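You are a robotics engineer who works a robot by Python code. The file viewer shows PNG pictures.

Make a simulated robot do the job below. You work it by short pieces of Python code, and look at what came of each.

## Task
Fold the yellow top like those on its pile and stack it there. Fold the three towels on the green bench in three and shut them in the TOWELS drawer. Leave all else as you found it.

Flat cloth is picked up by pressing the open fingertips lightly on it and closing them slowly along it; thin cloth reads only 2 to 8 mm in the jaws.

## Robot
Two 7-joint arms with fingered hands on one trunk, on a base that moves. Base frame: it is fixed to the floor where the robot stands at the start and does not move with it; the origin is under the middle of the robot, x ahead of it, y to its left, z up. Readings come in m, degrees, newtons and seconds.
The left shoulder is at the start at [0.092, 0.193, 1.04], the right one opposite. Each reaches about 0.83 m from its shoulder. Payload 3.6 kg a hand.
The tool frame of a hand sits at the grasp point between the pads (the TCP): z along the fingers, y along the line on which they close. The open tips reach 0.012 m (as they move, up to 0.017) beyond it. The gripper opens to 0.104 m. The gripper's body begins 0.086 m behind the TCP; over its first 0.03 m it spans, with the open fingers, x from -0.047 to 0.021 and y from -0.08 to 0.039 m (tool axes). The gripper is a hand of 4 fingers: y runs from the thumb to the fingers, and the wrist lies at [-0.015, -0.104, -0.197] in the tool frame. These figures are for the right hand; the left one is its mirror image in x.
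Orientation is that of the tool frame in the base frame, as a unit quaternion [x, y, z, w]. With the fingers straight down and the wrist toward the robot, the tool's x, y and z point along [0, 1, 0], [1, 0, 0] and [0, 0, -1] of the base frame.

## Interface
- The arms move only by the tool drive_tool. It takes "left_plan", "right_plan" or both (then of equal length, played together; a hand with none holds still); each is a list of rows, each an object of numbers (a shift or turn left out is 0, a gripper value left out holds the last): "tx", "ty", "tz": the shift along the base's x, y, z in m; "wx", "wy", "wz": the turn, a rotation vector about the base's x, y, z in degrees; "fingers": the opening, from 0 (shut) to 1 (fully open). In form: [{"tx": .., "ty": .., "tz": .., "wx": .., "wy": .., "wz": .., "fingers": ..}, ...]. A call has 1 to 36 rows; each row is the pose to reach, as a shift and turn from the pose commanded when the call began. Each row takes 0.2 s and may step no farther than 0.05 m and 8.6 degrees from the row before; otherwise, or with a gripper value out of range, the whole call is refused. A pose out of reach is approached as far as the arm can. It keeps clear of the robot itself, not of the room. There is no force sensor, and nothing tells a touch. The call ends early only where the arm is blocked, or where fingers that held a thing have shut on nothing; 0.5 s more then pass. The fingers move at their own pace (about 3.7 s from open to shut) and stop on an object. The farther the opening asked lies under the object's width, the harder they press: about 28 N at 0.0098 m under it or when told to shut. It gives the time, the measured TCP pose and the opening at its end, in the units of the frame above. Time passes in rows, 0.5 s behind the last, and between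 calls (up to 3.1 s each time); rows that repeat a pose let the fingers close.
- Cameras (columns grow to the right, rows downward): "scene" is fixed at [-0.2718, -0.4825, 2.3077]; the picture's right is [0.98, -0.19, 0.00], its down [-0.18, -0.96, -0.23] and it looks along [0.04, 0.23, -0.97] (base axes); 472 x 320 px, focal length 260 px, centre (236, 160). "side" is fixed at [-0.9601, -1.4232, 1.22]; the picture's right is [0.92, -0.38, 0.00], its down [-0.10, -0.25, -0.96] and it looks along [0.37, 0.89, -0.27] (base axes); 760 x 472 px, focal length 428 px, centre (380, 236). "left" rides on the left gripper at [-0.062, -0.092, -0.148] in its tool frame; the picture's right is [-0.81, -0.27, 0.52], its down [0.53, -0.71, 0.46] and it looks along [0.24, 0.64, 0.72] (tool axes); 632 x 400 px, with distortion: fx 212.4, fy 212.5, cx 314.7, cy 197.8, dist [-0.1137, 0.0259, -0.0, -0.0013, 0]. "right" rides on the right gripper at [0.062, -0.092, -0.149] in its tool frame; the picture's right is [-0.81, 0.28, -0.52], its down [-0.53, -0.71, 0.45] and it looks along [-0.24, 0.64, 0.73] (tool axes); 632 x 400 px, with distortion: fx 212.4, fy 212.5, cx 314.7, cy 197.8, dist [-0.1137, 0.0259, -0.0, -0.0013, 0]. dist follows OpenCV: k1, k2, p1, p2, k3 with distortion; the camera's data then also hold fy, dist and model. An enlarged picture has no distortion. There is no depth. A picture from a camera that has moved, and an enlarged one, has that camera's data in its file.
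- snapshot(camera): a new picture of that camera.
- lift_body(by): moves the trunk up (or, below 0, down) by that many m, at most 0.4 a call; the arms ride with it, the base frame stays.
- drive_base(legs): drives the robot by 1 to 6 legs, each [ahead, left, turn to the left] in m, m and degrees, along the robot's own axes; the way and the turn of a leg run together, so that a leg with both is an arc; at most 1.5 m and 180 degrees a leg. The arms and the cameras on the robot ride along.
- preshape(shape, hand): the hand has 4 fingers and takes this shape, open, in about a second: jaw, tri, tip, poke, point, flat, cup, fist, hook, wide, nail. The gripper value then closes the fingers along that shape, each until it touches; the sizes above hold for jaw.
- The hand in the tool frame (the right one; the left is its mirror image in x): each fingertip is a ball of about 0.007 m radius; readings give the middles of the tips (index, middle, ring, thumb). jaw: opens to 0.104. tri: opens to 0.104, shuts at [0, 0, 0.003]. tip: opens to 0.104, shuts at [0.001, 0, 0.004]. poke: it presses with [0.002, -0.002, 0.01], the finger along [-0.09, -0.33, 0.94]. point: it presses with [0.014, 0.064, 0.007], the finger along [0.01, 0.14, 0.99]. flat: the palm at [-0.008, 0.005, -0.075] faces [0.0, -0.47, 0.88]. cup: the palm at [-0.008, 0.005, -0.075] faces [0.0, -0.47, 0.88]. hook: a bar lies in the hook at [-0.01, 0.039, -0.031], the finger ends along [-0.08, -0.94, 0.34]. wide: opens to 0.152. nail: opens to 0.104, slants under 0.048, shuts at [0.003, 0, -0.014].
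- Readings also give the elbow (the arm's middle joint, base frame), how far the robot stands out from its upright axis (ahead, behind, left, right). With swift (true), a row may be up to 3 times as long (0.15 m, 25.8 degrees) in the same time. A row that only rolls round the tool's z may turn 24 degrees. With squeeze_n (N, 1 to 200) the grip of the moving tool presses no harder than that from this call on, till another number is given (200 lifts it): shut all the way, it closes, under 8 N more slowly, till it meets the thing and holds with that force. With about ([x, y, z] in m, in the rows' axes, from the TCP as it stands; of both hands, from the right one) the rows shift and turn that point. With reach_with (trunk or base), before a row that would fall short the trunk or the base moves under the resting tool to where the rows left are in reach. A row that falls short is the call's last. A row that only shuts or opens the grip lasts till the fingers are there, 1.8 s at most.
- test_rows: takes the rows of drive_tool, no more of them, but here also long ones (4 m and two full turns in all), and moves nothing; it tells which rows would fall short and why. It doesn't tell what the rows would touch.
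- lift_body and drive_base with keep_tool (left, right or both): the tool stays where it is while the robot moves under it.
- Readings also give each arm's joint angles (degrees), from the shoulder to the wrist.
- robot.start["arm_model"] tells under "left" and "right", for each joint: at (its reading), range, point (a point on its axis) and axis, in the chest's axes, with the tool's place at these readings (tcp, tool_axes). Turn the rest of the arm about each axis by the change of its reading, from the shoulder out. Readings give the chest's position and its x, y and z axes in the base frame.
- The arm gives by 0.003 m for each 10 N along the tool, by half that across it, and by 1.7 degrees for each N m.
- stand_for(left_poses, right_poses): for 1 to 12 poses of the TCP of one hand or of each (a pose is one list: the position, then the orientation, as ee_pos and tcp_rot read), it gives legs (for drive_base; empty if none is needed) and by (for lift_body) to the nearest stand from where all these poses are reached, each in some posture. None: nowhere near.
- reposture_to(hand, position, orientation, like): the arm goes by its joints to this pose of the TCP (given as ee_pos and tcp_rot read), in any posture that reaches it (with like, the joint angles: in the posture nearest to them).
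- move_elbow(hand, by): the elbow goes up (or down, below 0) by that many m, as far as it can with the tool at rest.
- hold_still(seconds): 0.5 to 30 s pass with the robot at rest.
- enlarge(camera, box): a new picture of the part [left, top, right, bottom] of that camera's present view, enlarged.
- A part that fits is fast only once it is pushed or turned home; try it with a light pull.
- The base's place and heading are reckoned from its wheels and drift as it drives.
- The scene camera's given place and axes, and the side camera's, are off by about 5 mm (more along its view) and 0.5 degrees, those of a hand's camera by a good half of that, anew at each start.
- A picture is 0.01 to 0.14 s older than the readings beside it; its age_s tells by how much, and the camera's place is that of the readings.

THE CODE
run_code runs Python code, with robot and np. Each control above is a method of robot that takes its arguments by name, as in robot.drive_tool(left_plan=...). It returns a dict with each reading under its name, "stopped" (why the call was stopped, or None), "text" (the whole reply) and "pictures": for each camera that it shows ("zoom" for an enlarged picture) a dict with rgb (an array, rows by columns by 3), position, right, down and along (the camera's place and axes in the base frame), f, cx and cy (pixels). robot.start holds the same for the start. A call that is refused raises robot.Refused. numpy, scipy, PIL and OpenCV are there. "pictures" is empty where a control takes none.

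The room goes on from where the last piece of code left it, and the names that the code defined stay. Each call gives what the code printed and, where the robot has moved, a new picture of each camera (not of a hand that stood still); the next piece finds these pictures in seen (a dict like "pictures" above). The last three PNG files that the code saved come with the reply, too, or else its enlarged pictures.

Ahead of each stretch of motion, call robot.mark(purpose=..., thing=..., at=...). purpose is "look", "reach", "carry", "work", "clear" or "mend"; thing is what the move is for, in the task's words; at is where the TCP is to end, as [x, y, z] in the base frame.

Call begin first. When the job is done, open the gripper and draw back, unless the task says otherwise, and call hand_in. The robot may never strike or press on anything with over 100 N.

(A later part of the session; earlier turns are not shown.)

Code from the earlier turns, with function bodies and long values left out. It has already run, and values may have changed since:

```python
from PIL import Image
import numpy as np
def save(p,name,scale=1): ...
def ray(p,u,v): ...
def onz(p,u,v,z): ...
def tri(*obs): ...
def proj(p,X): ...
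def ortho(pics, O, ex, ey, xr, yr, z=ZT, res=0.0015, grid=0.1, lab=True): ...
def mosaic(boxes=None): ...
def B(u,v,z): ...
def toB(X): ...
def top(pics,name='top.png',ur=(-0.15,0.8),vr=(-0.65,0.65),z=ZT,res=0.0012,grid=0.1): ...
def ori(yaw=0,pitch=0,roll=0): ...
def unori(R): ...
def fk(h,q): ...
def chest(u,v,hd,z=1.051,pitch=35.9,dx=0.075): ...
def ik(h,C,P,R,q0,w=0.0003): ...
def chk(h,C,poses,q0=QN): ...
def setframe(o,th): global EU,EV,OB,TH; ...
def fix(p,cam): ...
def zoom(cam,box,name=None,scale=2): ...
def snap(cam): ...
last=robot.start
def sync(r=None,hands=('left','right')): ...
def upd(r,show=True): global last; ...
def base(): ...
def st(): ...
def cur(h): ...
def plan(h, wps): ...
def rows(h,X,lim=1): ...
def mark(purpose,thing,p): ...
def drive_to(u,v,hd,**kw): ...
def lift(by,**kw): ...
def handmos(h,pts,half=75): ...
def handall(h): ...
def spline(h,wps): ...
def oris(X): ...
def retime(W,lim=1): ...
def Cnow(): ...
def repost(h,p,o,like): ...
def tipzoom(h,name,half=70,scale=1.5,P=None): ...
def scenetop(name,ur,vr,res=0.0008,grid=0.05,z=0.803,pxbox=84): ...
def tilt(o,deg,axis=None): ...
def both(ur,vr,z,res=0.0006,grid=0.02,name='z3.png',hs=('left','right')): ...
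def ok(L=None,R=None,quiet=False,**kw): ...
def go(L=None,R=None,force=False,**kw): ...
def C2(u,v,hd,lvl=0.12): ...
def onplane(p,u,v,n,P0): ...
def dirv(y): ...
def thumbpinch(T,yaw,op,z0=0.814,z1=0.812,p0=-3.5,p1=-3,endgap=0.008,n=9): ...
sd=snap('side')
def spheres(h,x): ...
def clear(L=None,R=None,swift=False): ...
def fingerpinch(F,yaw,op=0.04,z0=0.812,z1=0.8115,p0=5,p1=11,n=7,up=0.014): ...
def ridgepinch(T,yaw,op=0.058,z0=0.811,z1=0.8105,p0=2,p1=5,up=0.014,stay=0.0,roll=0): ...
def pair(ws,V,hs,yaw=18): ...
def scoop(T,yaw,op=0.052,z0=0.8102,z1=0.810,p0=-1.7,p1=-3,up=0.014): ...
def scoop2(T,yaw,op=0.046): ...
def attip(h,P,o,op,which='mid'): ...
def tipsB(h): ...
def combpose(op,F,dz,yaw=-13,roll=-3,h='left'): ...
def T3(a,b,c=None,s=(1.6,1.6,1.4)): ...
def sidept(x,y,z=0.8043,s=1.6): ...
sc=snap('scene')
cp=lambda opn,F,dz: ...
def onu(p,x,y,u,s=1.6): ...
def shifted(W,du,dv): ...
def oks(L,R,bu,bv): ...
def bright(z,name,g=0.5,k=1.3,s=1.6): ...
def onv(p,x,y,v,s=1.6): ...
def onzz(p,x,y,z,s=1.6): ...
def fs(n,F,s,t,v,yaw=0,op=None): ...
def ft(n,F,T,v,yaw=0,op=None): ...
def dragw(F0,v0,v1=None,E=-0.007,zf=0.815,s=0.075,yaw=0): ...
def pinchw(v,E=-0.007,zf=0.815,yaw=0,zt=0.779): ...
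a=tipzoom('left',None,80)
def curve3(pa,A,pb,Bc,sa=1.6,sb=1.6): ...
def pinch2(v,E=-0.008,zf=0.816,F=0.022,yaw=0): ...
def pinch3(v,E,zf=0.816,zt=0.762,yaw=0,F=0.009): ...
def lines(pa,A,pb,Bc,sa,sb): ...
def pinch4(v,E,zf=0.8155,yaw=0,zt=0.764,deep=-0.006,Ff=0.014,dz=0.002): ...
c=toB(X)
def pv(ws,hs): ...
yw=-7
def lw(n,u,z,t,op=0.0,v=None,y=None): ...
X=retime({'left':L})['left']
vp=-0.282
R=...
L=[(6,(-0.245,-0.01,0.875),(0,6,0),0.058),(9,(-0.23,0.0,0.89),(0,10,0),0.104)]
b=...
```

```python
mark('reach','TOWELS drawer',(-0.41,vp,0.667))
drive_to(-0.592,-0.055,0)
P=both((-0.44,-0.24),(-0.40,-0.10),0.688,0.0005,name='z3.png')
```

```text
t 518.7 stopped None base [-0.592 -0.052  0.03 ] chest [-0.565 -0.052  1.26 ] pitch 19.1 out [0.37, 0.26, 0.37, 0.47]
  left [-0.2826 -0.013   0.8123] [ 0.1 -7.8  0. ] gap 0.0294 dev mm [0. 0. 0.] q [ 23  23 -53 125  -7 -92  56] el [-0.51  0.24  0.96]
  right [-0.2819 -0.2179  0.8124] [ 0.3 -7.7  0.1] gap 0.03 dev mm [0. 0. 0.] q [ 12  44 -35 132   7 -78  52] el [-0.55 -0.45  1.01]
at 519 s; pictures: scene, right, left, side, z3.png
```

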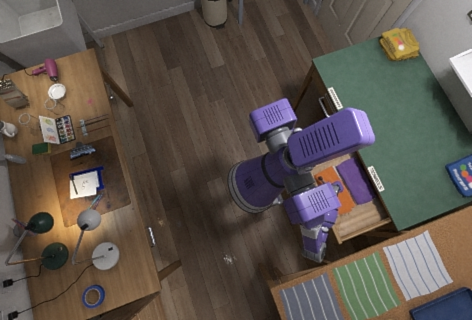

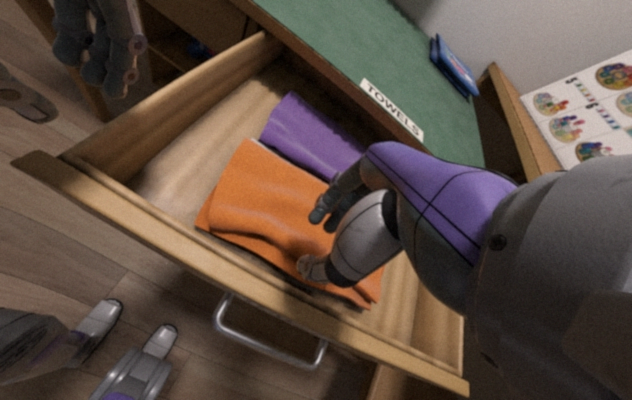

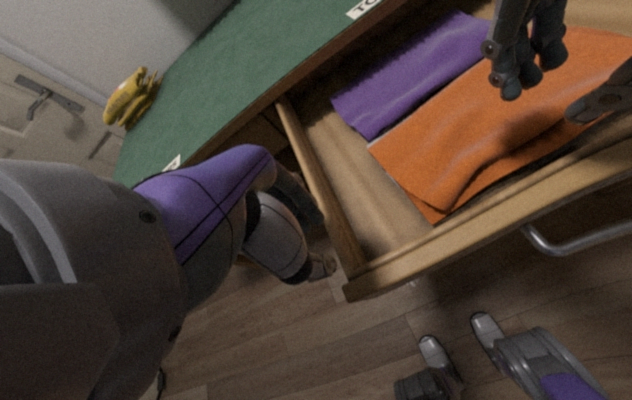

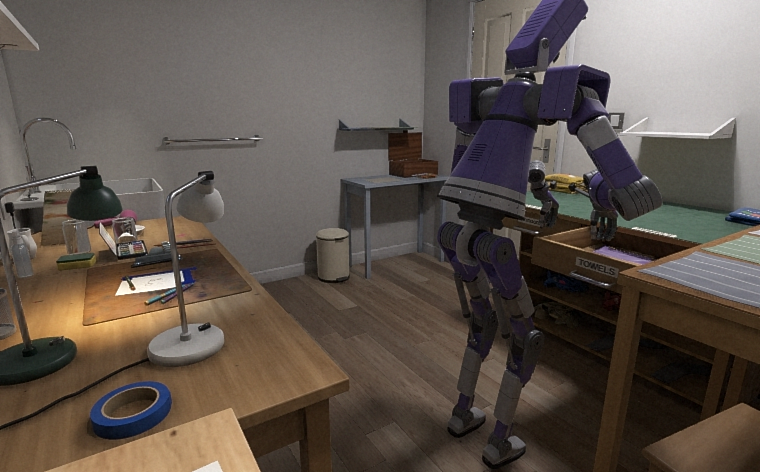

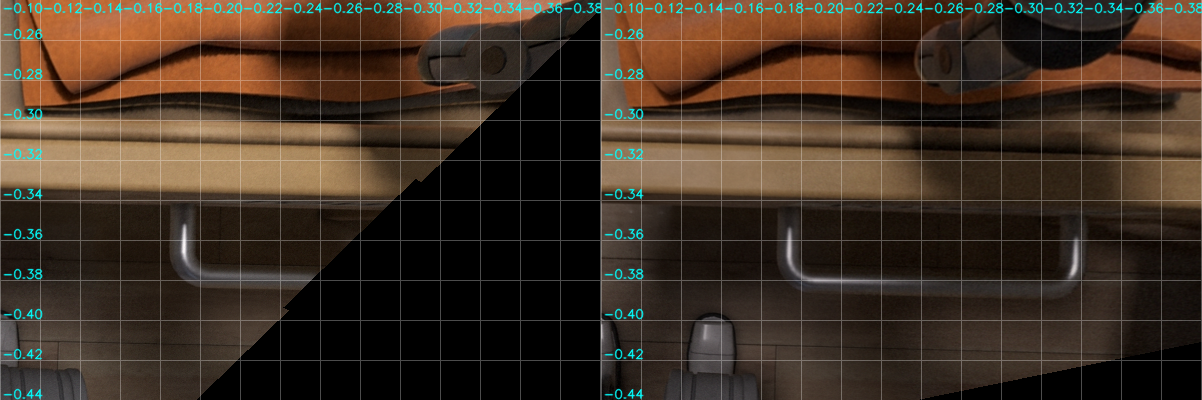

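```python
R=[(3,(-0.355,-0.265,0.83),(3,5,0),0.016),(3,(-0.418,-0.298,0.795),(4,22,0),0.002),(3,(-0.432,-0.288,0.722),(1,36,0),0.0),(2,(-0.424,-0.279,0.672),(0,40,0),0.0),(2,(-0.402,-0.278,0.667),(-1,40,0),0.0)]
R2=[(14,(-0.095,-0.284,0.667),(-1,40,0),0.0)]
L=[(6,(-0.25,-0.01,0.875),(0,6,0),0.058),(7,(-0.235,-0.01,0.89),(0,10,0),0.092)]
if ok(L,R+R2+[(3,(-0.055,-0.285,0.667))]):
    go(L,R)
    mark('work','TOWELS drawer',(-0.062,-0.285,0.667))
    go([(3,None,None,0.104)],R2)
    oa=zoom('left',[290,60,560,270]);bright(oa,'z1.png',0.6,1.3,1.6)
    ob=zoom('right',[0,0,420,300]);bright(ob,'z2.png',0.55,1.4,1.6)
    so=zoom('side',[560,215,690,295]);bright(so,'z3.png',0.6,1.3,1.6)
```

```text
30 rows: every row is in reach
t 521.8 stopped None base [-0.592 -0.052  0.03 ] chest [-0.565 -0.052  1.26 ] pitch 19.1 out [0.42, 0.26, 0.37, 0.4]
  left [-0.2352 -0.0101  0.8898] [0.1 9.8 0.1] gap 0.0942 dev mm [-0.2 -0.1 -0.2] q [ 27  25 -55 134 -20 -92  56] el [-0.49  0.25  0.96]
  right [-0.4021 -0.2784  0.6669] [-1.2 40.1  0.1] gap 0.0 dev mm [-0.1 -0.4 -0.1] q [ -17   29  -36   76 -124  -58  153] el [-0.69 -0.38  1.01]
t 525.2 stopped None base [-0.592 -0.052  0.03 ] chest [-0.565 -0.052  1.26 ] pitch 19.1 out [0.51, 0.26, 0.37, 0.36]
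  left [-0.2355 -0.0103  0.8899] [0.1 9.8 0.1] gap 0.0961 dev mm [-0.5 -0.3 -0.1] q [ 27  24 -55 134 -20 -92  56] el [-0.49  0.25  0.96]
  right [-0.0962 -0.284   0.6675] [-1.4 40.   0.3] gap 0.0 dev mm [-1.2  0.   0.5] q [  24   21  -35   55 -118  -32  154] el [-0.5  -0.34  0.96]
at 528 s; pictures: scene, right, left, side, z1.png, z2.png, z3.png
```

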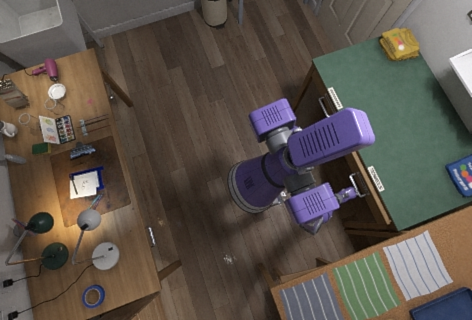

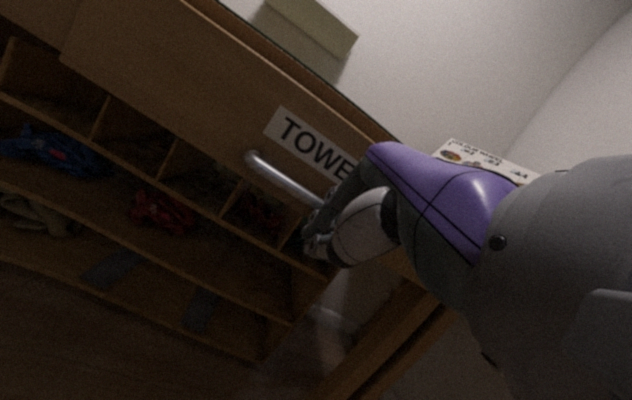

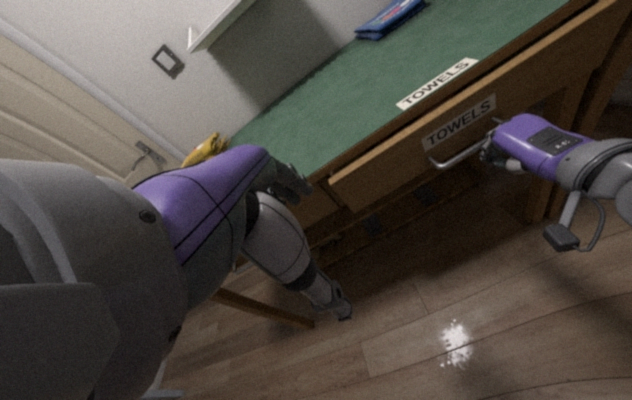

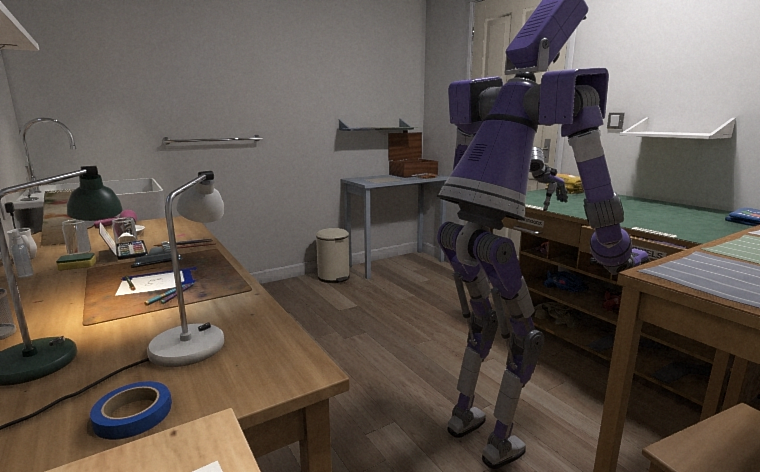

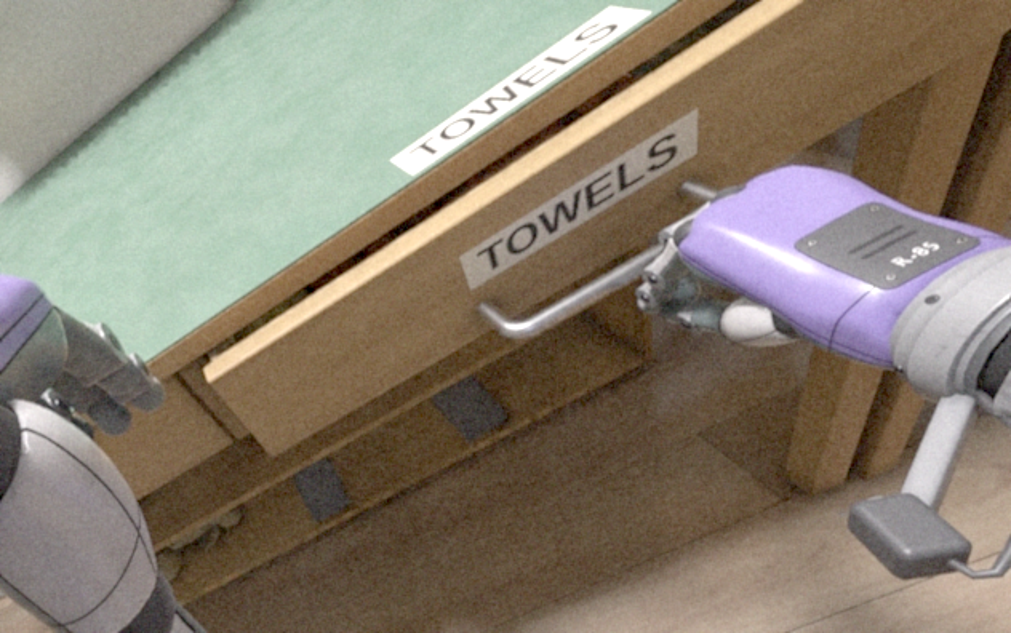

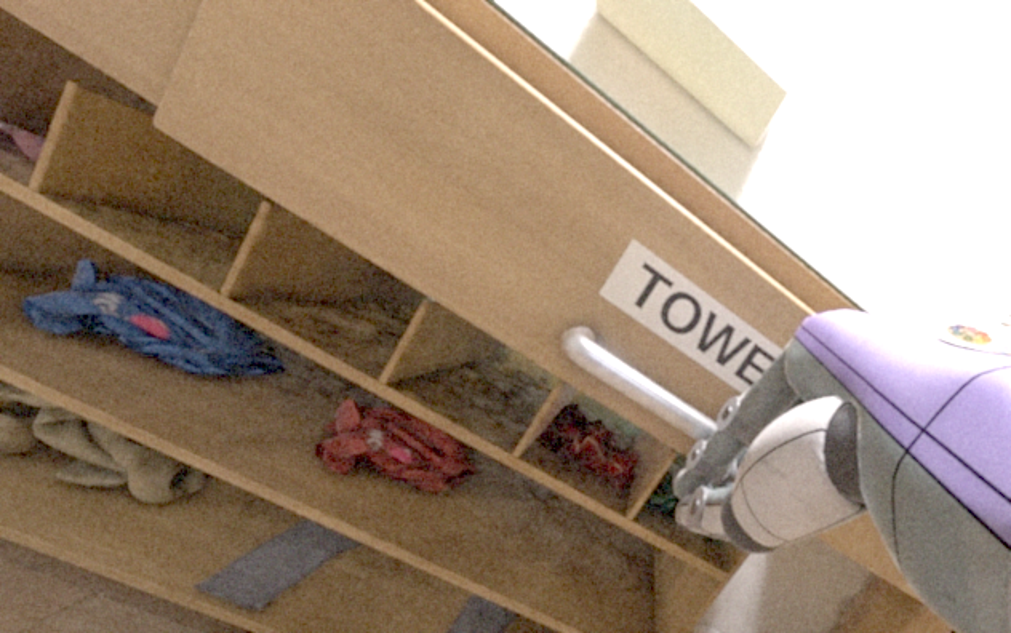

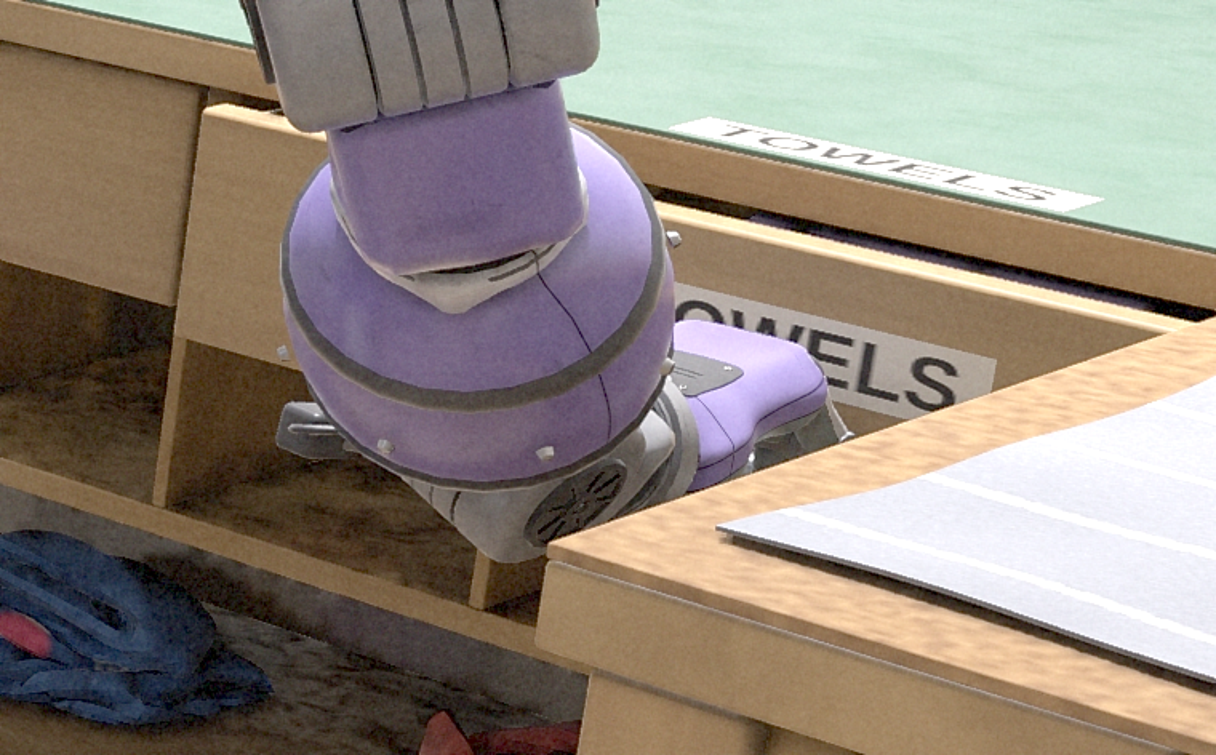

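```python
print('towels BL',onzz(oa,272,456,0.668),'outdoors bottom',onzz(oa,235,440,0.668),onzz(oa,145,497,0.668))
print('towels top outer',onzz(oa,210,380,0.772),onzz(oa,700,65,0.772),'bench edge',onzz(oa,150,362,0.801),onzz(oa,600,42,0.801))
print('side label TR',onzz(so,996,359,0.7469),onv(so,996,359,-0.3441))
```

```text
towels BL [-0.0316 -0.0086  0.668 ] outdoors bottom [0.0081 0.0156 0.668 ] [0.0073 0.118  0.668 ]
towels top outer [-0.0317 -0.0102  0.772 ] [-0.0401 -0.3456  0.772 ] bench edge [-0.0109  0.0194  0.801 ] [-0.0052 -0.3181  0.801 ]
side label TR [-0.0316 -0.3432  0.7469] [-0.0337 -0.3441  0.7475]
at 528 s; pictures: none, as the robot has not moved
```

```python
go(None,[(4,(-0.064,-0.2847,0.667)),(3,(-0.0525,-0.285,0.667))])
oa=zoom('left',[290,60,560,270]);bright(oa,'z1.png',0.6,1.3,1.6)
ob=zoom('right',[0,0,420,300]);bright(ob,'z2.png',0.55,1.4,1.6)
so=zoom('side',[590,225,700,295]);bright(so,'z3.png',0.6,1.3,1.6)
```

```text
t 531.7 stopped None base [-0.592 -0.052  0.03 ] chest [-0.566 -0.052  1.26 ] pitch 19.1 out [0.55, 0.26, 0.37, 0.35]
  left [-0.2361 -0.0102  0.8901] [0.1 9.8 0.1] gap 0.0961 dev mm [-1.1 -0.2  0.1] q [ 27  25 -55 134 -20 -92  56] el [-0.49  0.25  0.96]
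  right [-0.0556 -0.2854  0.668 ] [-1.4 40.2  0.1] gap 0.0 dev mm [-3.1 -0.4  1. ] q [  33   19  -39   43 -120  -33  159] el [-0.45 -0.33  0.96]
at 534 s; pictures: scene, right, side, z1.png, z2.png, z3.png
```

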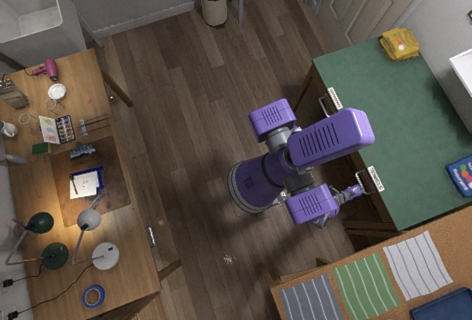

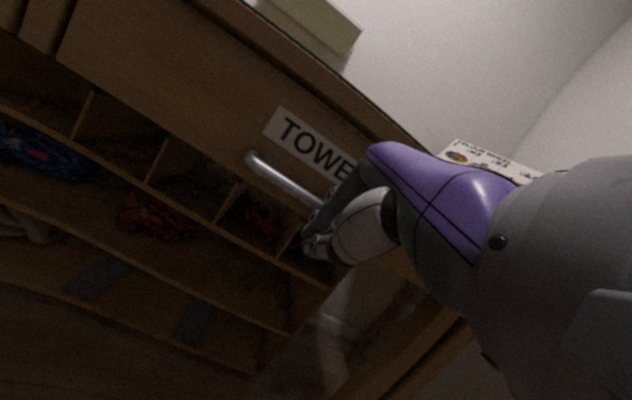

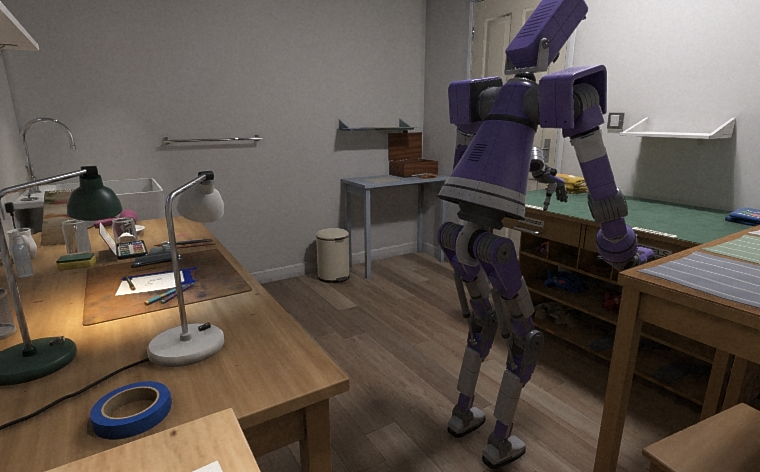

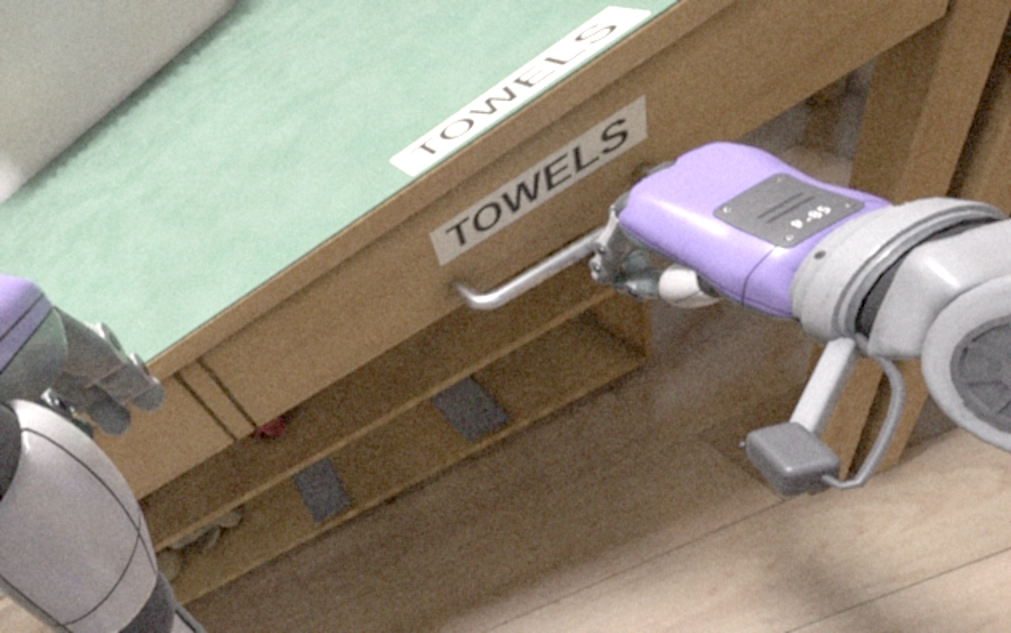

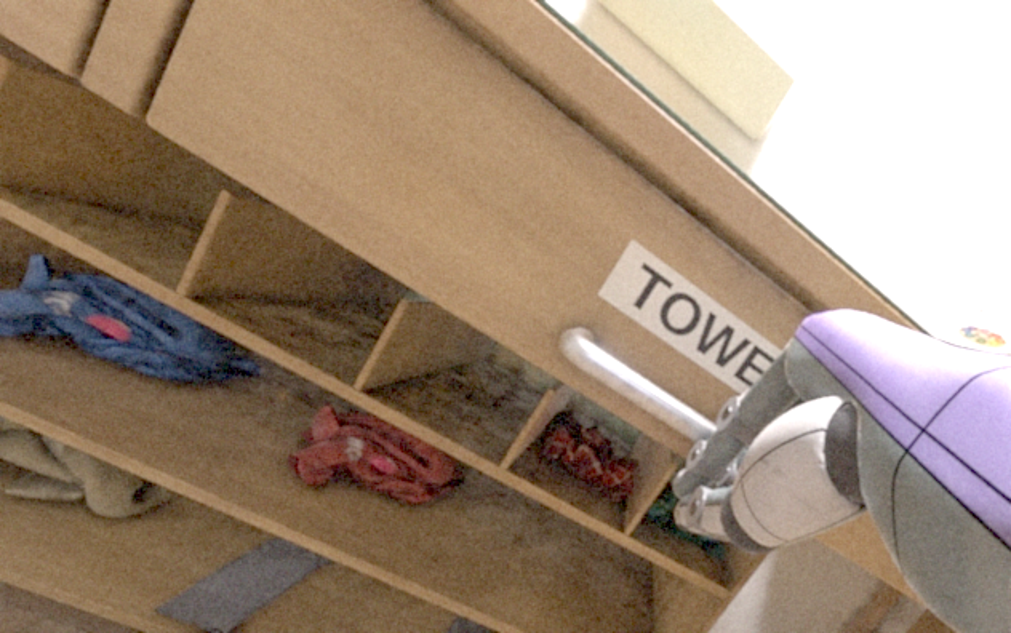

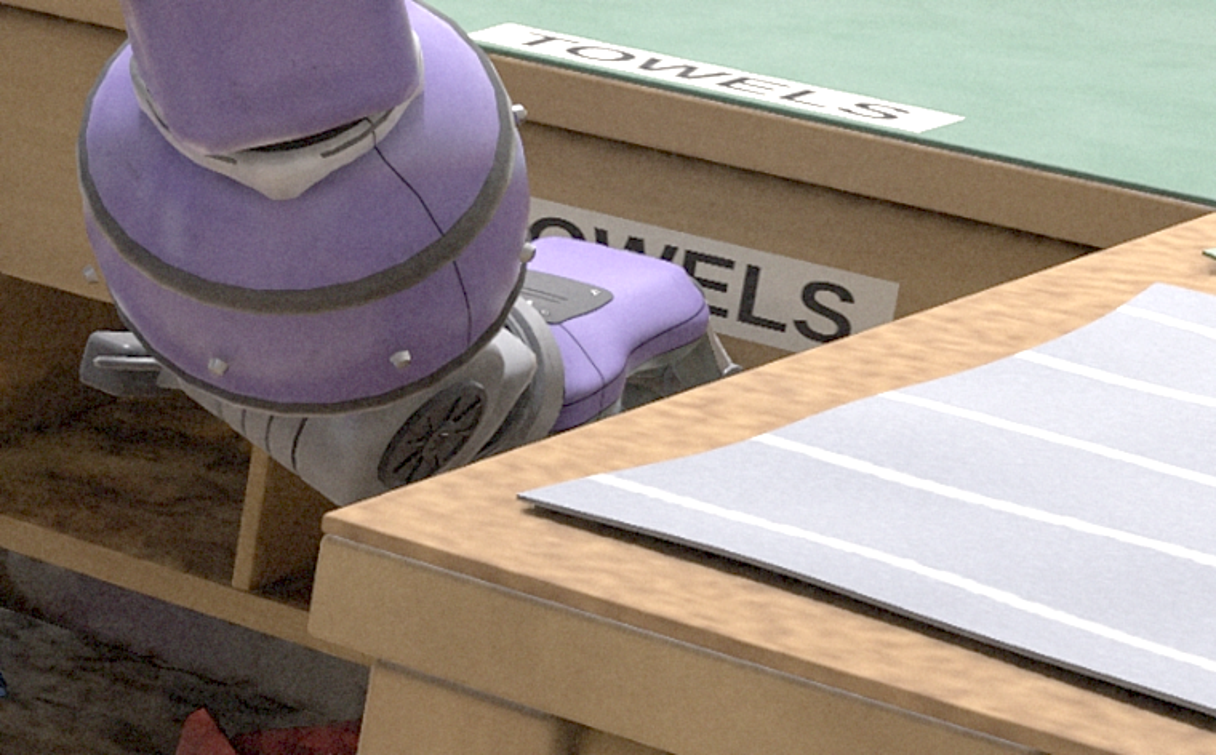

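```python
R=[(3,(-0.10,-0.284,0.675),(-1,39,0),0.008),(8,(-0.20,-0.272,0.79),(0,24,0),0.05),(9,(-0.235,-0.26,0.885),(0,10,0),0.104)]
mark('clear','TOWELS drawer',R[-1][1])
go(None,R)
sc=snap('scene');s0=robot.start['pictures']['scene']['rgb']
Image.fromarray(np.hstack([s0,sc['rgb']])).resize((1888,640),Image.BICUBIC).save('z1.png')
sd=snap('side');Image.fromarray(np.vstack([robot.start['pictures']['side']['rgb'],sd['rgb']])).resize((988,1227),Image.BICUBIC).save('z2.png')
a=zoom('scene',[365,15,435,75]);b=zoom('side',[535,160,605,205]);c=zoom('side',[590,225,700,295])
ims=[Image.fromarray(x['rgb']).resize((int(x['rgb'].shape[1]*400/x['rgb'].shape[0]),400),Image.BICUBIC) for x in(a,b,c)]
Image.fromarray(np.hstack([np.array(i) for i in ims])).save('z3.png')
```

```text
20 rows: right hand would fall short: row 13, 14, 15, 16, 17, 18, 19, 20 (row 13: the arm would meet the robot's body; short by 0.005 m and 1.0 degrees; another posture of the arm reaches the last pose; with reach_with the robot looks for a place from which the rows are in reach)
Traceback (most recent call last):
  File "code225", line 3, in <module>
    go(None,R)
    ~~^^^^^^^^
  File "code37", line 13, in go
    if not force and not ok(L,R,quiet=True,**kw): raise RuntimeError('not moved: rows fall short')
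                                                  ^^^^^^^^^^^^^^^^^^^^^^^^^^^^^^^^^^^^^^^^^^^^^^^^
RuntimeError: not moved: rows fall short
at 535 s; pictures: scene, side
```

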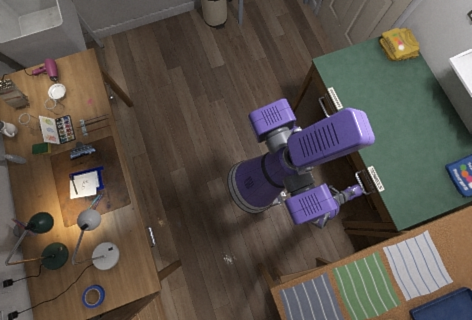

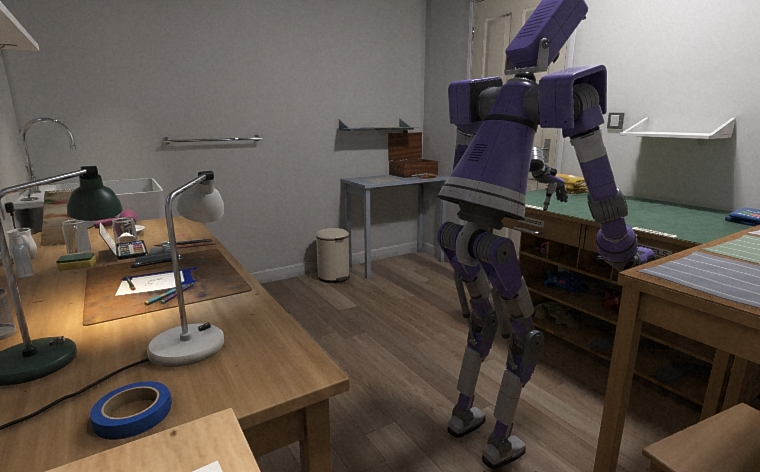

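```python
R=[(3,(-0.10,-0.285,0.672),(-1,40,0),0.008),(8,(-0.19,-0.29,0.71),(0,37,0),0.052),(9,(-0.245,-0.295,0.75),(0,34,0),0.104)]
mark('clear','TOWELS drawer',R[-1][1])
go(None,R)
sc=snap('scene');s0=robot.start['pictures']['scene']['rgb']
Image.fromarray(np.hstack([s0,sc['rgb']])).resize((1888,640),Image.BICUBIC).save('z1.png')
sd=snap('side');Image.fromarray(np.vstack([robot.start['pictures']['side']['rgb'],sd['rgb']])).resize((988,1227),Image.BICUBIC).save('z2.png')
a=zoom('scene',[365,15,435,75]);b=zoom('side',[535,160,605,205]);c=zoom('side',[590,225,700,295])
ims=[Image.fromarray(x['rgb']).resize((int(x['rgb'].shape[1]*400/x['rgb'].shape[0]),400),Image.BICUBIC) for x in(a,b,c)]
Image.fromarray(np.hstack([np.array(i) for i in ims])).save('z3.png')
```

```text
t 541.0 stopped None base [-0.592 -0.052  0.03 ] chest [-0.565 -0.052  1.26 ] pitch 19.1 out [0.43, 0.26, 0.37, 0.36]
  left [-0.2353 -0.0099  0.8898] [0.1 9.8 0.1] gap 0.0961 dev mm [-0.3  0.1 -0.2] q [ 27  25 -55 134 -20 -92  56] el [-0.49  0.25  0.96]
  right [-0.2449 -0.2947  0.7505] [ 0.4 33.8 -0.2] gap 0.098 dev mm [0.1 0.3 0.5] q [-16  20  -5 104 -98 -10 115] el [-0.69 -0.35  1.  ]
at 545 s; pictures: scene, right, side, z1.png, z2.png, z3.png
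```

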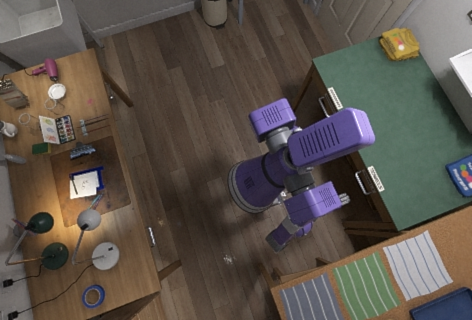

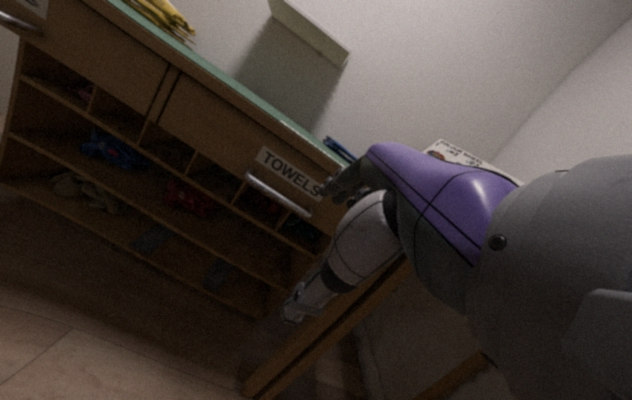

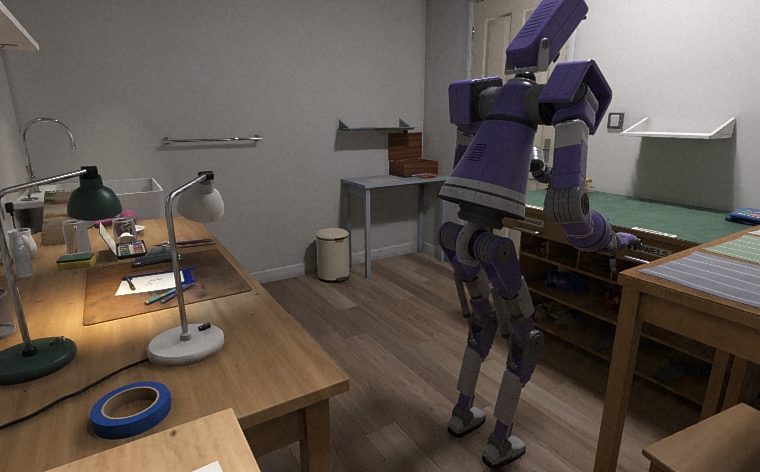

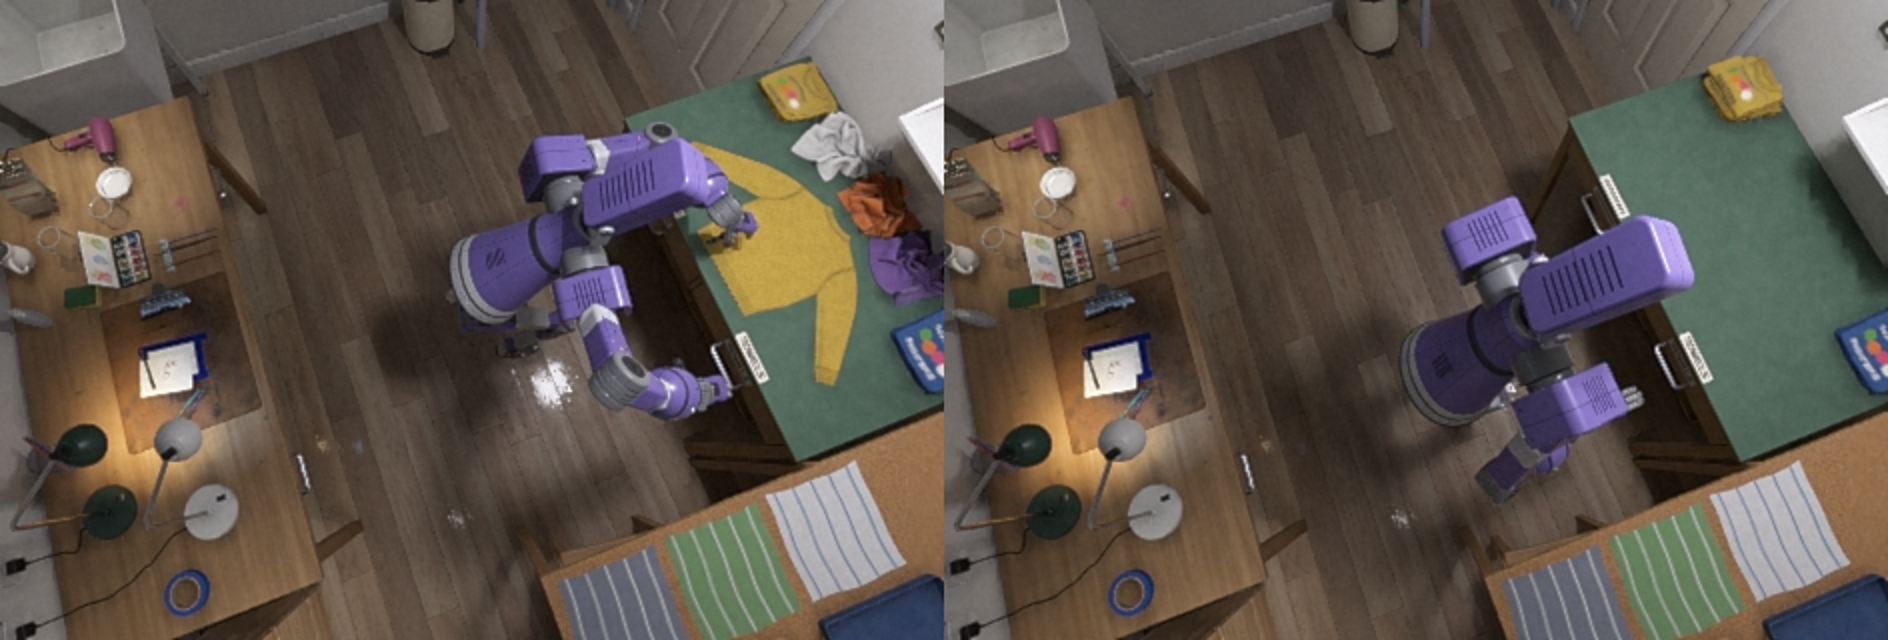

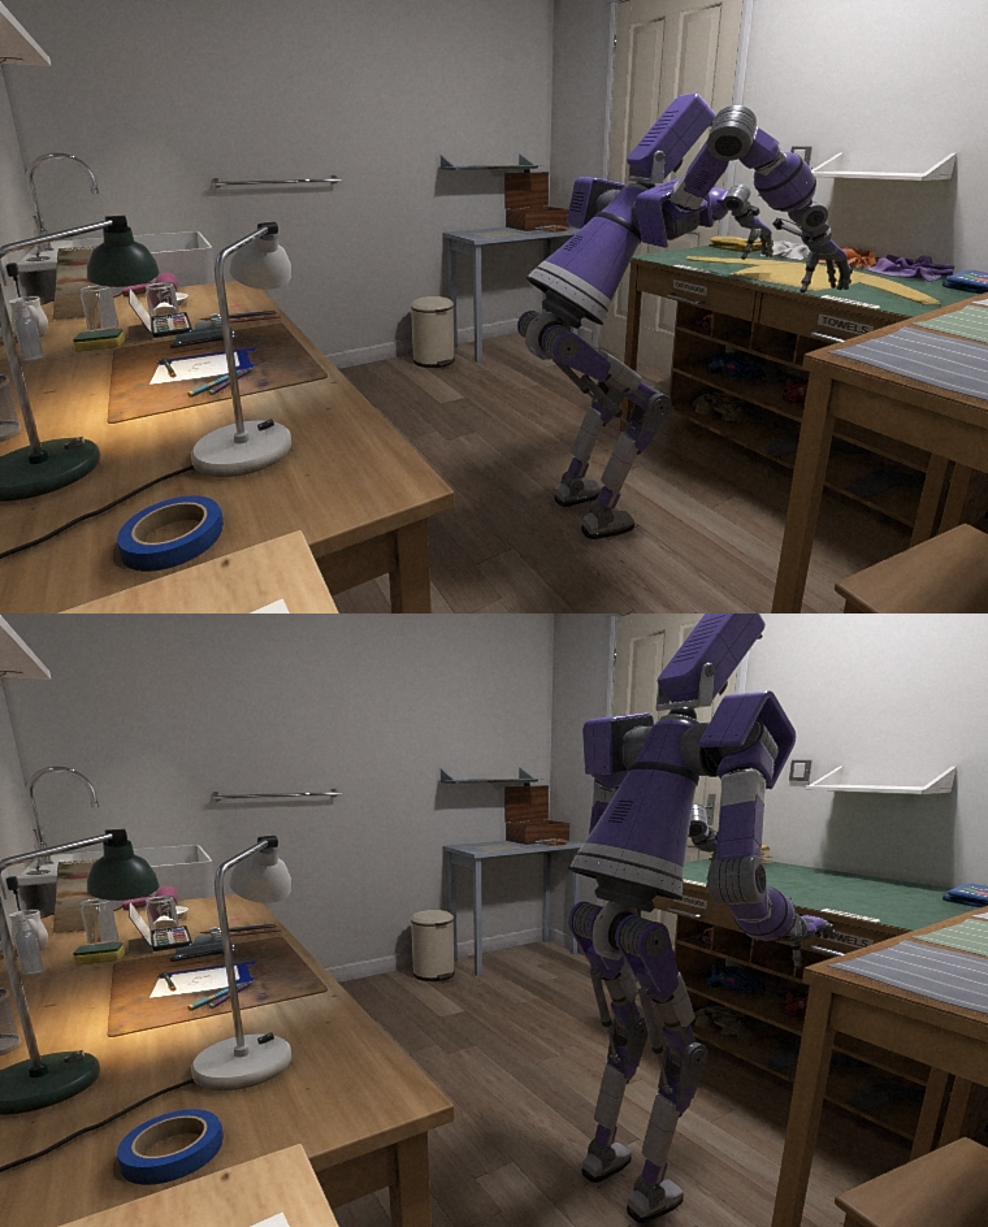

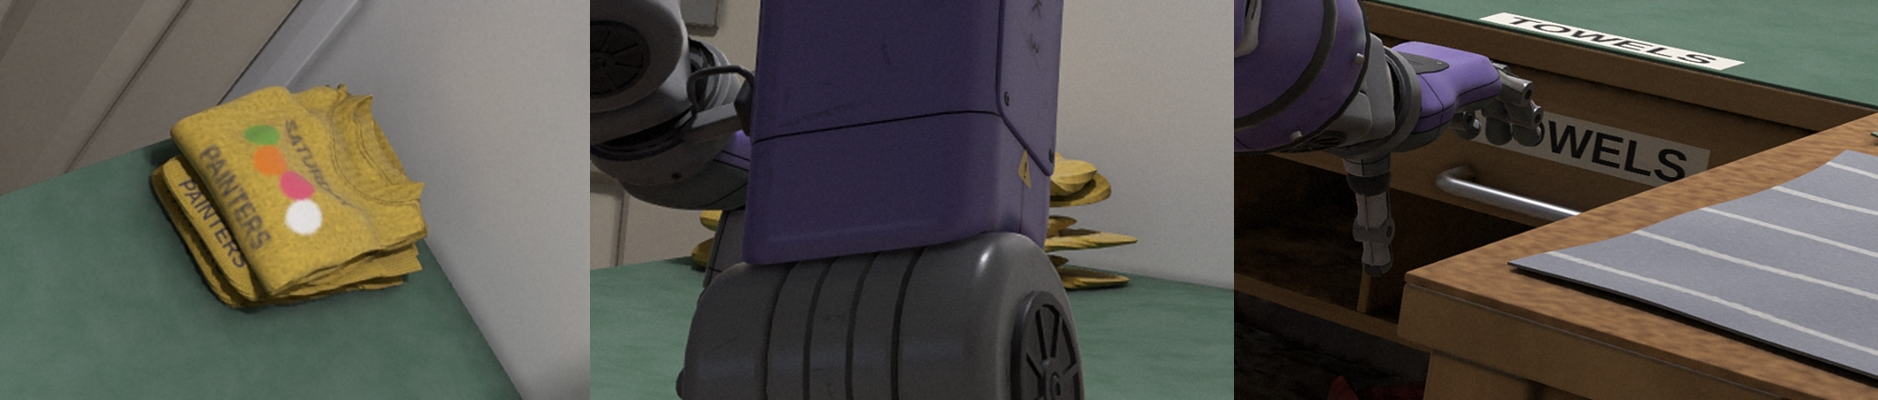

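Request:
hand_in()

```text
Handed in.
```

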